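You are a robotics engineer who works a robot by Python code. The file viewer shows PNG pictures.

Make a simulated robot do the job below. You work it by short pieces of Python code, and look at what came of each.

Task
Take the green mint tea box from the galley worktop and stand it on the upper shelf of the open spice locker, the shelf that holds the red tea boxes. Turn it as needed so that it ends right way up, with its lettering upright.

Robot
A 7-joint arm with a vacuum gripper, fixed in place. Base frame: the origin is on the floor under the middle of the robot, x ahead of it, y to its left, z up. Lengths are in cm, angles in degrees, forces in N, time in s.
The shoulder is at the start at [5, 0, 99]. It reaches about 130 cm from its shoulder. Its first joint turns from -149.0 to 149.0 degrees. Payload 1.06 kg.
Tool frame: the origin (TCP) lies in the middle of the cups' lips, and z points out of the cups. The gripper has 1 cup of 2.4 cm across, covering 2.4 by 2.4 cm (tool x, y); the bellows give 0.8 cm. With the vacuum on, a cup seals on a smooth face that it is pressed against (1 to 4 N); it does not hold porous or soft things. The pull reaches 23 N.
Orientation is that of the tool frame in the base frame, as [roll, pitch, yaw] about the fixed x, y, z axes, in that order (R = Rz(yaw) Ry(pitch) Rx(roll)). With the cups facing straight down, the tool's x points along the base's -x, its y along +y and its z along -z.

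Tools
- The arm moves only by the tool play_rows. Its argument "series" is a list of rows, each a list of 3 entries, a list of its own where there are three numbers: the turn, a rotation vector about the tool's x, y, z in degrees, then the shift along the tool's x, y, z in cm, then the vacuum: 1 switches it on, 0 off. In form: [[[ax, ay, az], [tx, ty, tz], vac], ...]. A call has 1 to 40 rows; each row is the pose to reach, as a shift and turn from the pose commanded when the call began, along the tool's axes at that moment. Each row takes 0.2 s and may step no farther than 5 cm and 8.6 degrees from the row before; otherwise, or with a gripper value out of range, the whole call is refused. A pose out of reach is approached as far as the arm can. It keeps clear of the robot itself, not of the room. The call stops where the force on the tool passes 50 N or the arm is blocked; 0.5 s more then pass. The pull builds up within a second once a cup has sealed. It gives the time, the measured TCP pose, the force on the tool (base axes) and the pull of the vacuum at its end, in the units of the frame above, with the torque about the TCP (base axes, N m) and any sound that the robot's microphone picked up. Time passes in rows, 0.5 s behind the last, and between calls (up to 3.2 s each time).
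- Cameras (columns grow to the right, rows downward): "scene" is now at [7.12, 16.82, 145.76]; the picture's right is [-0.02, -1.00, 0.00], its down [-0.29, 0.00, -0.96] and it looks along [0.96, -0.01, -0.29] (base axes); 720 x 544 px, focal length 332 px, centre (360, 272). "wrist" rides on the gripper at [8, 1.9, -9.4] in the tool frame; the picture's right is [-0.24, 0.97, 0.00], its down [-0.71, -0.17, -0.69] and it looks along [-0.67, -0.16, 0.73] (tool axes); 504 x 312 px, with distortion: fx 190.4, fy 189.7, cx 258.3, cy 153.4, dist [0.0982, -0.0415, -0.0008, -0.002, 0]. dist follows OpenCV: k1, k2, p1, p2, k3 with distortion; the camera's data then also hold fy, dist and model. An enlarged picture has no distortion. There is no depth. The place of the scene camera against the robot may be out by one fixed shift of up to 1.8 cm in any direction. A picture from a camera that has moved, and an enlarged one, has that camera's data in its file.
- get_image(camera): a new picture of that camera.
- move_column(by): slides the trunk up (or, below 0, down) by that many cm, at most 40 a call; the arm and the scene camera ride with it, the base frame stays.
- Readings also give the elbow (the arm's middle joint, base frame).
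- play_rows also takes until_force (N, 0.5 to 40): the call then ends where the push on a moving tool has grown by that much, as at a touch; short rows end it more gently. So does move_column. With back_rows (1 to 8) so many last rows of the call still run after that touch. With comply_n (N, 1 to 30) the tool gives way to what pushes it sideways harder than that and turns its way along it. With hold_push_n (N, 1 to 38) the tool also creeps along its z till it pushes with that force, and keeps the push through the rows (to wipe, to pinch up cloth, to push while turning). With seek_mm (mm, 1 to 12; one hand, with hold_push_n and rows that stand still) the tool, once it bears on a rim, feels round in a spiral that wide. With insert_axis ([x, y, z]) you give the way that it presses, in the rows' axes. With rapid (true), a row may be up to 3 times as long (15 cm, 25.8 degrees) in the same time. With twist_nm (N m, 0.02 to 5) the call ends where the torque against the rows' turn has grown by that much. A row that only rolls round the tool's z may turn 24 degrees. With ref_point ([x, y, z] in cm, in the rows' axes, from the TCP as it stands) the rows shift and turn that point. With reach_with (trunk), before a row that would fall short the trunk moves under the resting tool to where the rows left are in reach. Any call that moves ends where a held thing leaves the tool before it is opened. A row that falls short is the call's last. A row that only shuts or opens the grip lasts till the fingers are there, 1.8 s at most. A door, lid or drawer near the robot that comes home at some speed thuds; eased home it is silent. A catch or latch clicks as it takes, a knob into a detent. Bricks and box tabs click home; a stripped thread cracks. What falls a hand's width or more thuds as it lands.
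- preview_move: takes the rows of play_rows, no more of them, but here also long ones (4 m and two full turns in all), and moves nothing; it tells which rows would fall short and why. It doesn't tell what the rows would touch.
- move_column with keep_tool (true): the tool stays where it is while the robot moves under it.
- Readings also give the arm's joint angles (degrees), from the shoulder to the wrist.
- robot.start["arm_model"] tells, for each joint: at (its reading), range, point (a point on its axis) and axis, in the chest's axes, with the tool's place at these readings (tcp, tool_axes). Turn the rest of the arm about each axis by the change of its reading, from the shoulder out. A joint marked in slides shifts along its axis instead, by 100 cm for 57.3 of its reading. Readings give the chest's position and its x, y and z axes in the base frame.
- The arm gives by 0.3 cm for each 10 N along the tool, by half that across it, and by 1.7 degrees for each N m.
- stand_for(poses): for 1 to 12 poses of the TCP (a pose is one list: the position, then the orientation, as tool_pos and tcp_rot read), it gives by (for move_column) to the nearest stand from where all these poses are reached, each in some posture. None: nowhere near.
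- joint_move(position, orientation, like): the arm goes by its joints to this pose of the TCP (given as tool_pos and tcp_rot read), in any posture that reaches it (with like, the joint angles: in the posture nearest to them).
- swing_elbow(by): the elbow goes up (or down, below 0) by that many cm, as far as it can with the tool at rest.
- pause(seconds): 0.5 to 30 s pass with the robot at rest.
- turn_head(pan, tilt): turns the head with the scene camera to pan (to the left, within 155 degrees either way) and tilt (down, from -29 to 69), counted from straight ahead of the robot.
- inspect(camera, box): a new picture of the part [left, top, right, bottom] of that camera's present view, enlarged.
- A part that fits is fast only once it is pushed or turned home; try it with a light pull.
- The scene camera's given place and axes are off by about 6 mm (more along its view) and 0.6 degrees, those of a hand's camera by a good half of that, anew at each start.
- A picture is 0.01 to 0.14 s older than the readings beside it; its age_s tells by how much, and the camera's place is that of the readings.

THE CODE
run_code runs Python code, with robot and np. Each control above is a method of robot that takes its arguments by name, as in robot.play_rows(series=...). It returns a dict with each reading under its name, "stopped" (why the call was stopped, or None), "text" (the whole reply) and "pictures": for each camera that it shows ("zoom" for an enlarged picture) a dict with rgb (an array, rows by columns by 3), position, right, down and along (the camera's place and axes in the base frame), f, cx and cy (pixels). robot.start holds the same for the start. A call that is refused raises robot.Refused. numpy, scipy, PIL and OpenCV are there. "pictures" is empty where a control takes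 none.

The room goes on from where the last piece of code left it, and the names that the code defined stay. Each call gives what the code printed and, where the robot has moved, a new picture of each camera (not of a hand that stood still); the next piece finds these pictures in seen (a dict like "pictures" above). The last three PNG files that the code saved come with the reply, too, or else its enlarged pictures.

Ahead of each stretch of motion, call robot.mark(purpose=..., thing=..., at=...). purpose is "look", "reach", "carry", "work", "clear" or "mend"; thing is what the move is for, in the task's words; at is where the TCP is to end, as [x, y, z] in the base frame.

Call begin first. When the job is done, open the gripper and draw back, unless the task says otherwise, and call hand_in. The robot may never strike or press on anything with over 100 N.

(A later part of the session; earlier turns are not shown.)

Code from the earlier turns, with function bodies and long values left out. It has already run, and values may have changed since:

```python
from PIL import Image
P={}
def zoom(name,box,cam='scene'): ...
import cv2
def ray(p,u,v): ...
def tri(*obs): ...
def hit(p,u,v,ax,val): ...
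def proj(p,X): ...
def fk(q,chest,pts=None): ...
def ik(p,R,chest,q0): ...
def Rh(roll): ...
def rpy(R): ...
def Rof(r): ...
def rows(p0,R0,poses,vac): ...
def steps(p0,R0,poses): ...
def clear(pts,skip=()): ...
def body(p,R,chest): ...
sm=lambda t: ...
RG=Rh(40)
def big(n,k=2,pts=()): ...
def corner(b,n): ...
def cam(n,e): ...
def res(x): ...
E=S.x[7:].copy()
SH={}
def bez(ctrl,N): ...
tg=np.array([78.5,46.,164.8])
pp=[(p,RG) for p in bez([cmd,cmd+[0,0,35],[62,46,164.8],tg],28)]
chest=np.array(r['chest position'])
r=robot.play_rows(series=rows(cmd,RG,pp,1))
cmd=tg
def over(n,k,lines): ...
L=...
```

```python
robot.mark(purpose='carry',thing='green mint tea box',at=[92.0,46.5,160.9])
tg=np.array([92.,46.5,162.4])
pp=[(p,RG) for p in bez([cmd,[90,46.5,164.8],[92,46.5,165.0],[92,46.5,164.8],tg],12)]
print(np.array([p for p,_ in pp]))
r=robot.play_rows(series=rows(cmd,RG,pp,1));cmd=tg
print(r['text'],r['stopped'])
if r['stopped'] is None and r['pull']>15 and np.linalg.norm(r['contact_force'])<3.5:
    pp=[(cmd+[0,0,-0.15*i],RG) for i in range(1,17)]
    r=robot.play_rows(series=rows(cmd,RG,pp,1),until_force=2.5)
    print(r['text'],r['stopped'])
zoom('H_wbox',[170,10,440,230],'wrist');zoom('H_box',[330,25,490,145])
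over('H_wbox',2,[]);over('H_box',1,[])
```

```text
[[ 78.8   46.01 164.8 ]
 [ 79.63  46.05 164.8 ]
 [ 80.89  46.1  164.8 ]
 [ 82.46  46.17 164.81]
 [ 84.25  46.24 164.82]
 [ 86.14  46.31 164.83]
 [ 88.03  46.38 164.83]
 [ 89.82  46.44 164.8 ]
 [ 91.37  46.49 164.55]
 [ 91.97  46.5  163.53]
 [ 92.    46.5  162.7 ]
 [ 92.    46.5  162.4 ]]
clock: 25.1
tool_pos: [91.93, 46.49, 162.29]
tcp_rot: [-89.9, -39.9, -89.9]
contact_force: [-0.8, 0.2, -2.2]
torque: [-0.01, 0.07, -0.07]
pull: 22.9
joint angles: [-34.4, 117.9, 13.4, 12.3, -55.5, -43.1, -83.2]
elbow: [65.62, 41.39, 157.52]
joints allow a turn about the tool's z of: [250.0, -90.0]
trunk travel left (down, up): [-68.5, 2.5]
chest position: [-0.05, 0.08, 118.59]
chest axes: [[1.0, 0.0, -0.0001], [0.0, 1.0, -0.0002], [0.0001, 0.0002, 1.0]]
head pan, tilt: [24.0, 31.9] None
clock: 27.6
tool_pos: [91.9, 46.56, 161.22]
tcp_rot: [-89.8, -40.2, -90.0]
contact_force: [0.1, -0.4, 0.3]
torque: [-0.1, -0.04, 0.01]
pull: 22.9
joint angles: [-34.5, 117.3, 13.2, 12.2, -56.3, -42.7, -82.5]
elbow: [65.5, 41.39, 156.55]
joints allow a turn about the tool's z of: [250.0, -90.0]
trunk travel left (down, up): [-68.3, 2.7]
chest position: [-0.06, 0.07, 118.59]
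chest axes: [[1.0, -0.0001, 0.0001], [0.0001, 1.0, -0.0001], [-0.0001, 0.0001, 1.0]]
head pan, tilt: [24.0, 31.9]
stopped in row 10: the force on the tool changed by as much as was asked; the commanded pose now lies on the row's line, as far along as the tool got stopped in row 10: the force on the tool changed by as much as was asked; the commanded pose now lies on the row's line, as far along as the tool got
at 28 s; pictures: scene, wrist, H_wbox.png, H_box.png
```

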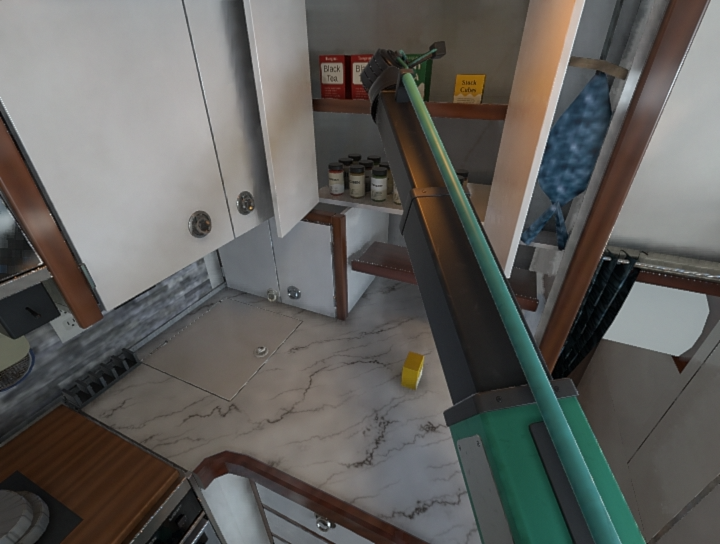

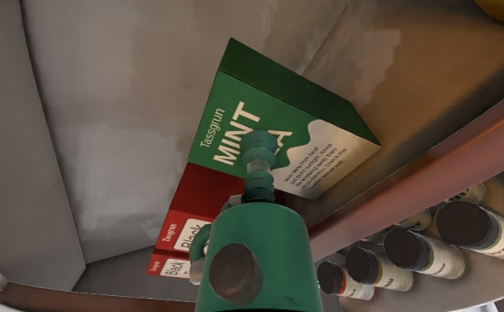

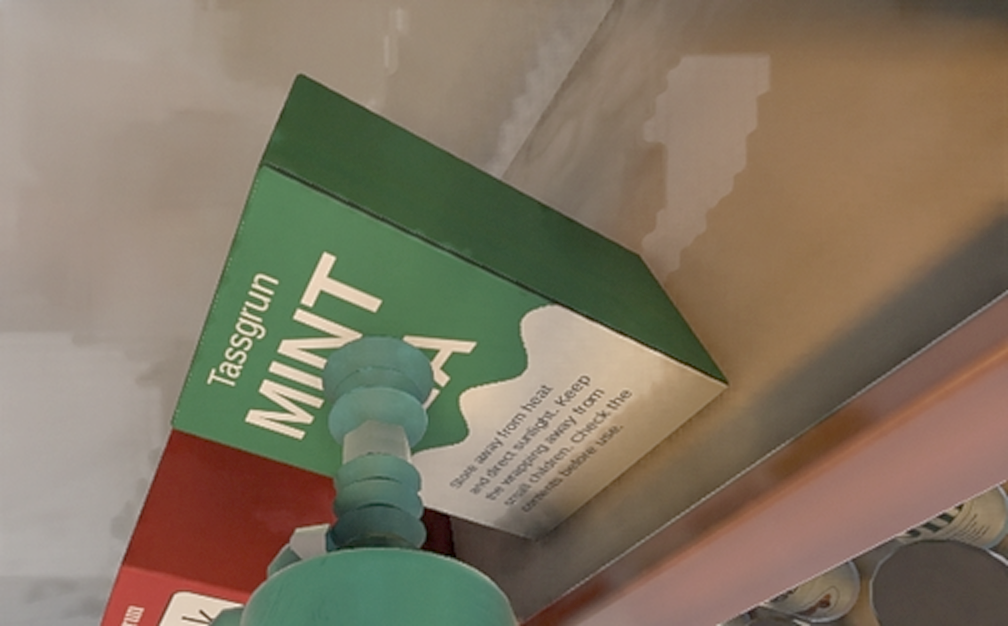

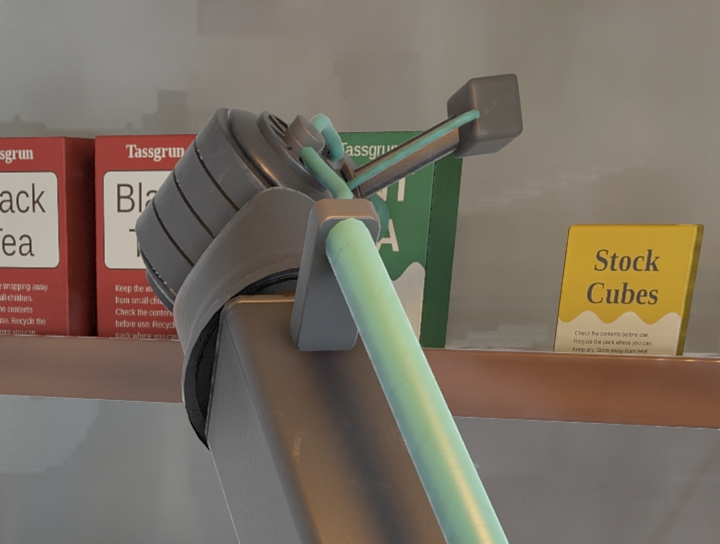

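```python
cmd=np.array([92.,46.5,161.25])
tg=np.array([73.,46.5,151.])
robot.mark(purpose='clear',thing='green mint tea box',at=tg.tolist())
r=robot.play_rows(series=[[[0,0,0],[0,0,0],0]]*2)
print(r['text'],r['stopped'])
if r['pull']<2:
    pp=[(p,RG) for p in bez([cmd,cmd+[-10,0,0],cmd+[-14,0,0],tg],14)]
    r=robot.play_rows(series=rows(cmd,RG,pp,0))
    print(r['text'],r['stopped'])
zoom('I_box',[305,25,505,145]);zoom('I_low',[290,130,530,410])
over('I_box',1,[]);over('I_low',1,[])
```

```text
clock: 28.5
tool_pos: [91.92, 46.59, 161.14]
tcp_rot: [-89.8, -40.4, -90.0]
contact_force: [0.4, -0.8, -0.4]
mean force: [-0.24, -0.22, 0.03]
torque: [0.04, -0.01, 0.01]
pull: 0.0
joint angles: [-34.5, 117.3, 13.2, 12.2, -56.3, -42.7, -82.4]
elbow: [65.44, 41.61, 156.41]
joints allow a turn about the tool's z of: [250.0, -90.0]
trunk travel left (down, up): [-68.3, 2.7]
chest position: [-0.05, 0.08, 118.59]
chest axes: [[1.0, 0.0001, 0.0], [-0.0001, 1.0, -0.0001], [0.0, 0.0001, 1.0]]
head pan, tilt: [24.0, 31.9] None
clock: 31.8
tool_pos: [72.89, 46.66, 150.9]
tcp_rot: [-89.8, -40.4, -90.0]
contact_force: [0.3, 0.3, 0.1]
torque: [0.01, -0.02, -0.02]
pull: 0.1
joint angles: [-43.7, 115.5, 8.1, 7.1, -65.8, -49.0, -74.7]
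elbow: [47.06, 40.46, 146.41]
joints allow a turn about the tool's z of: [240.0, -90.0]
trunk travel left (down, up): [-68.3, 2.7]
chest position: [-0.06, 0.07, 118.59]
chest axes: [[1.0, 0.0, 0.0001], [0.0, 1.0, -0.0001], [-0.0001, 0.0001, 1.0]]
head pan, tilt: [24.0, 31.9] None
at 32 s; pictures: scene, wrist, I_box.png, I_low.png
```

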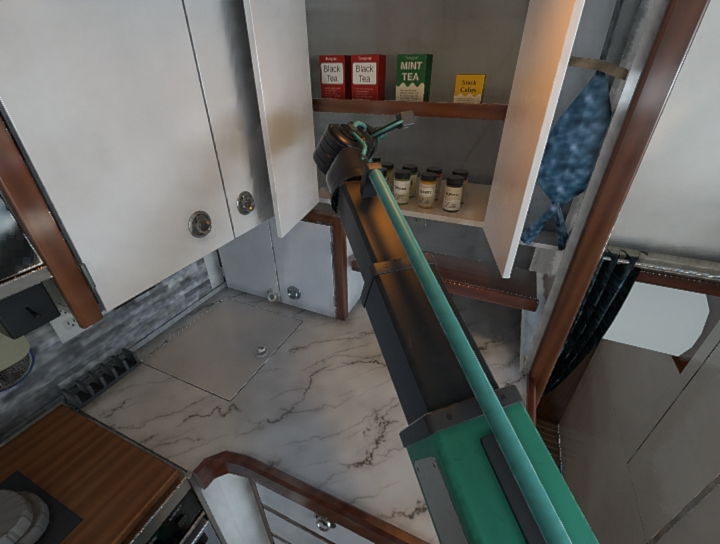

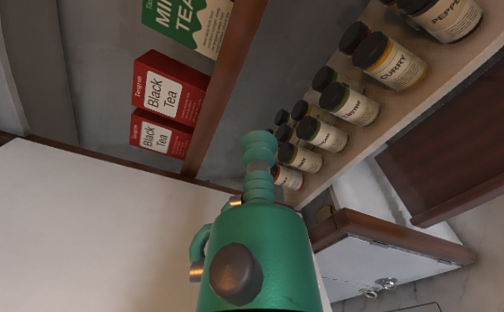

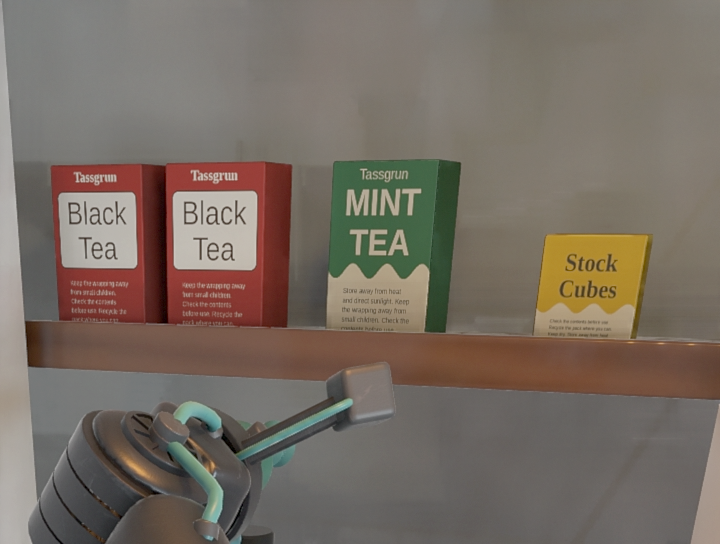

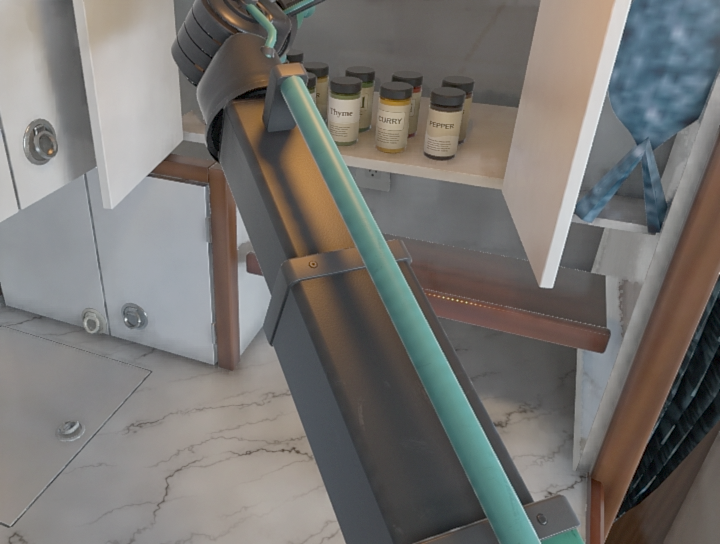

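Request:
hand_in()

```text
Handed in.
```

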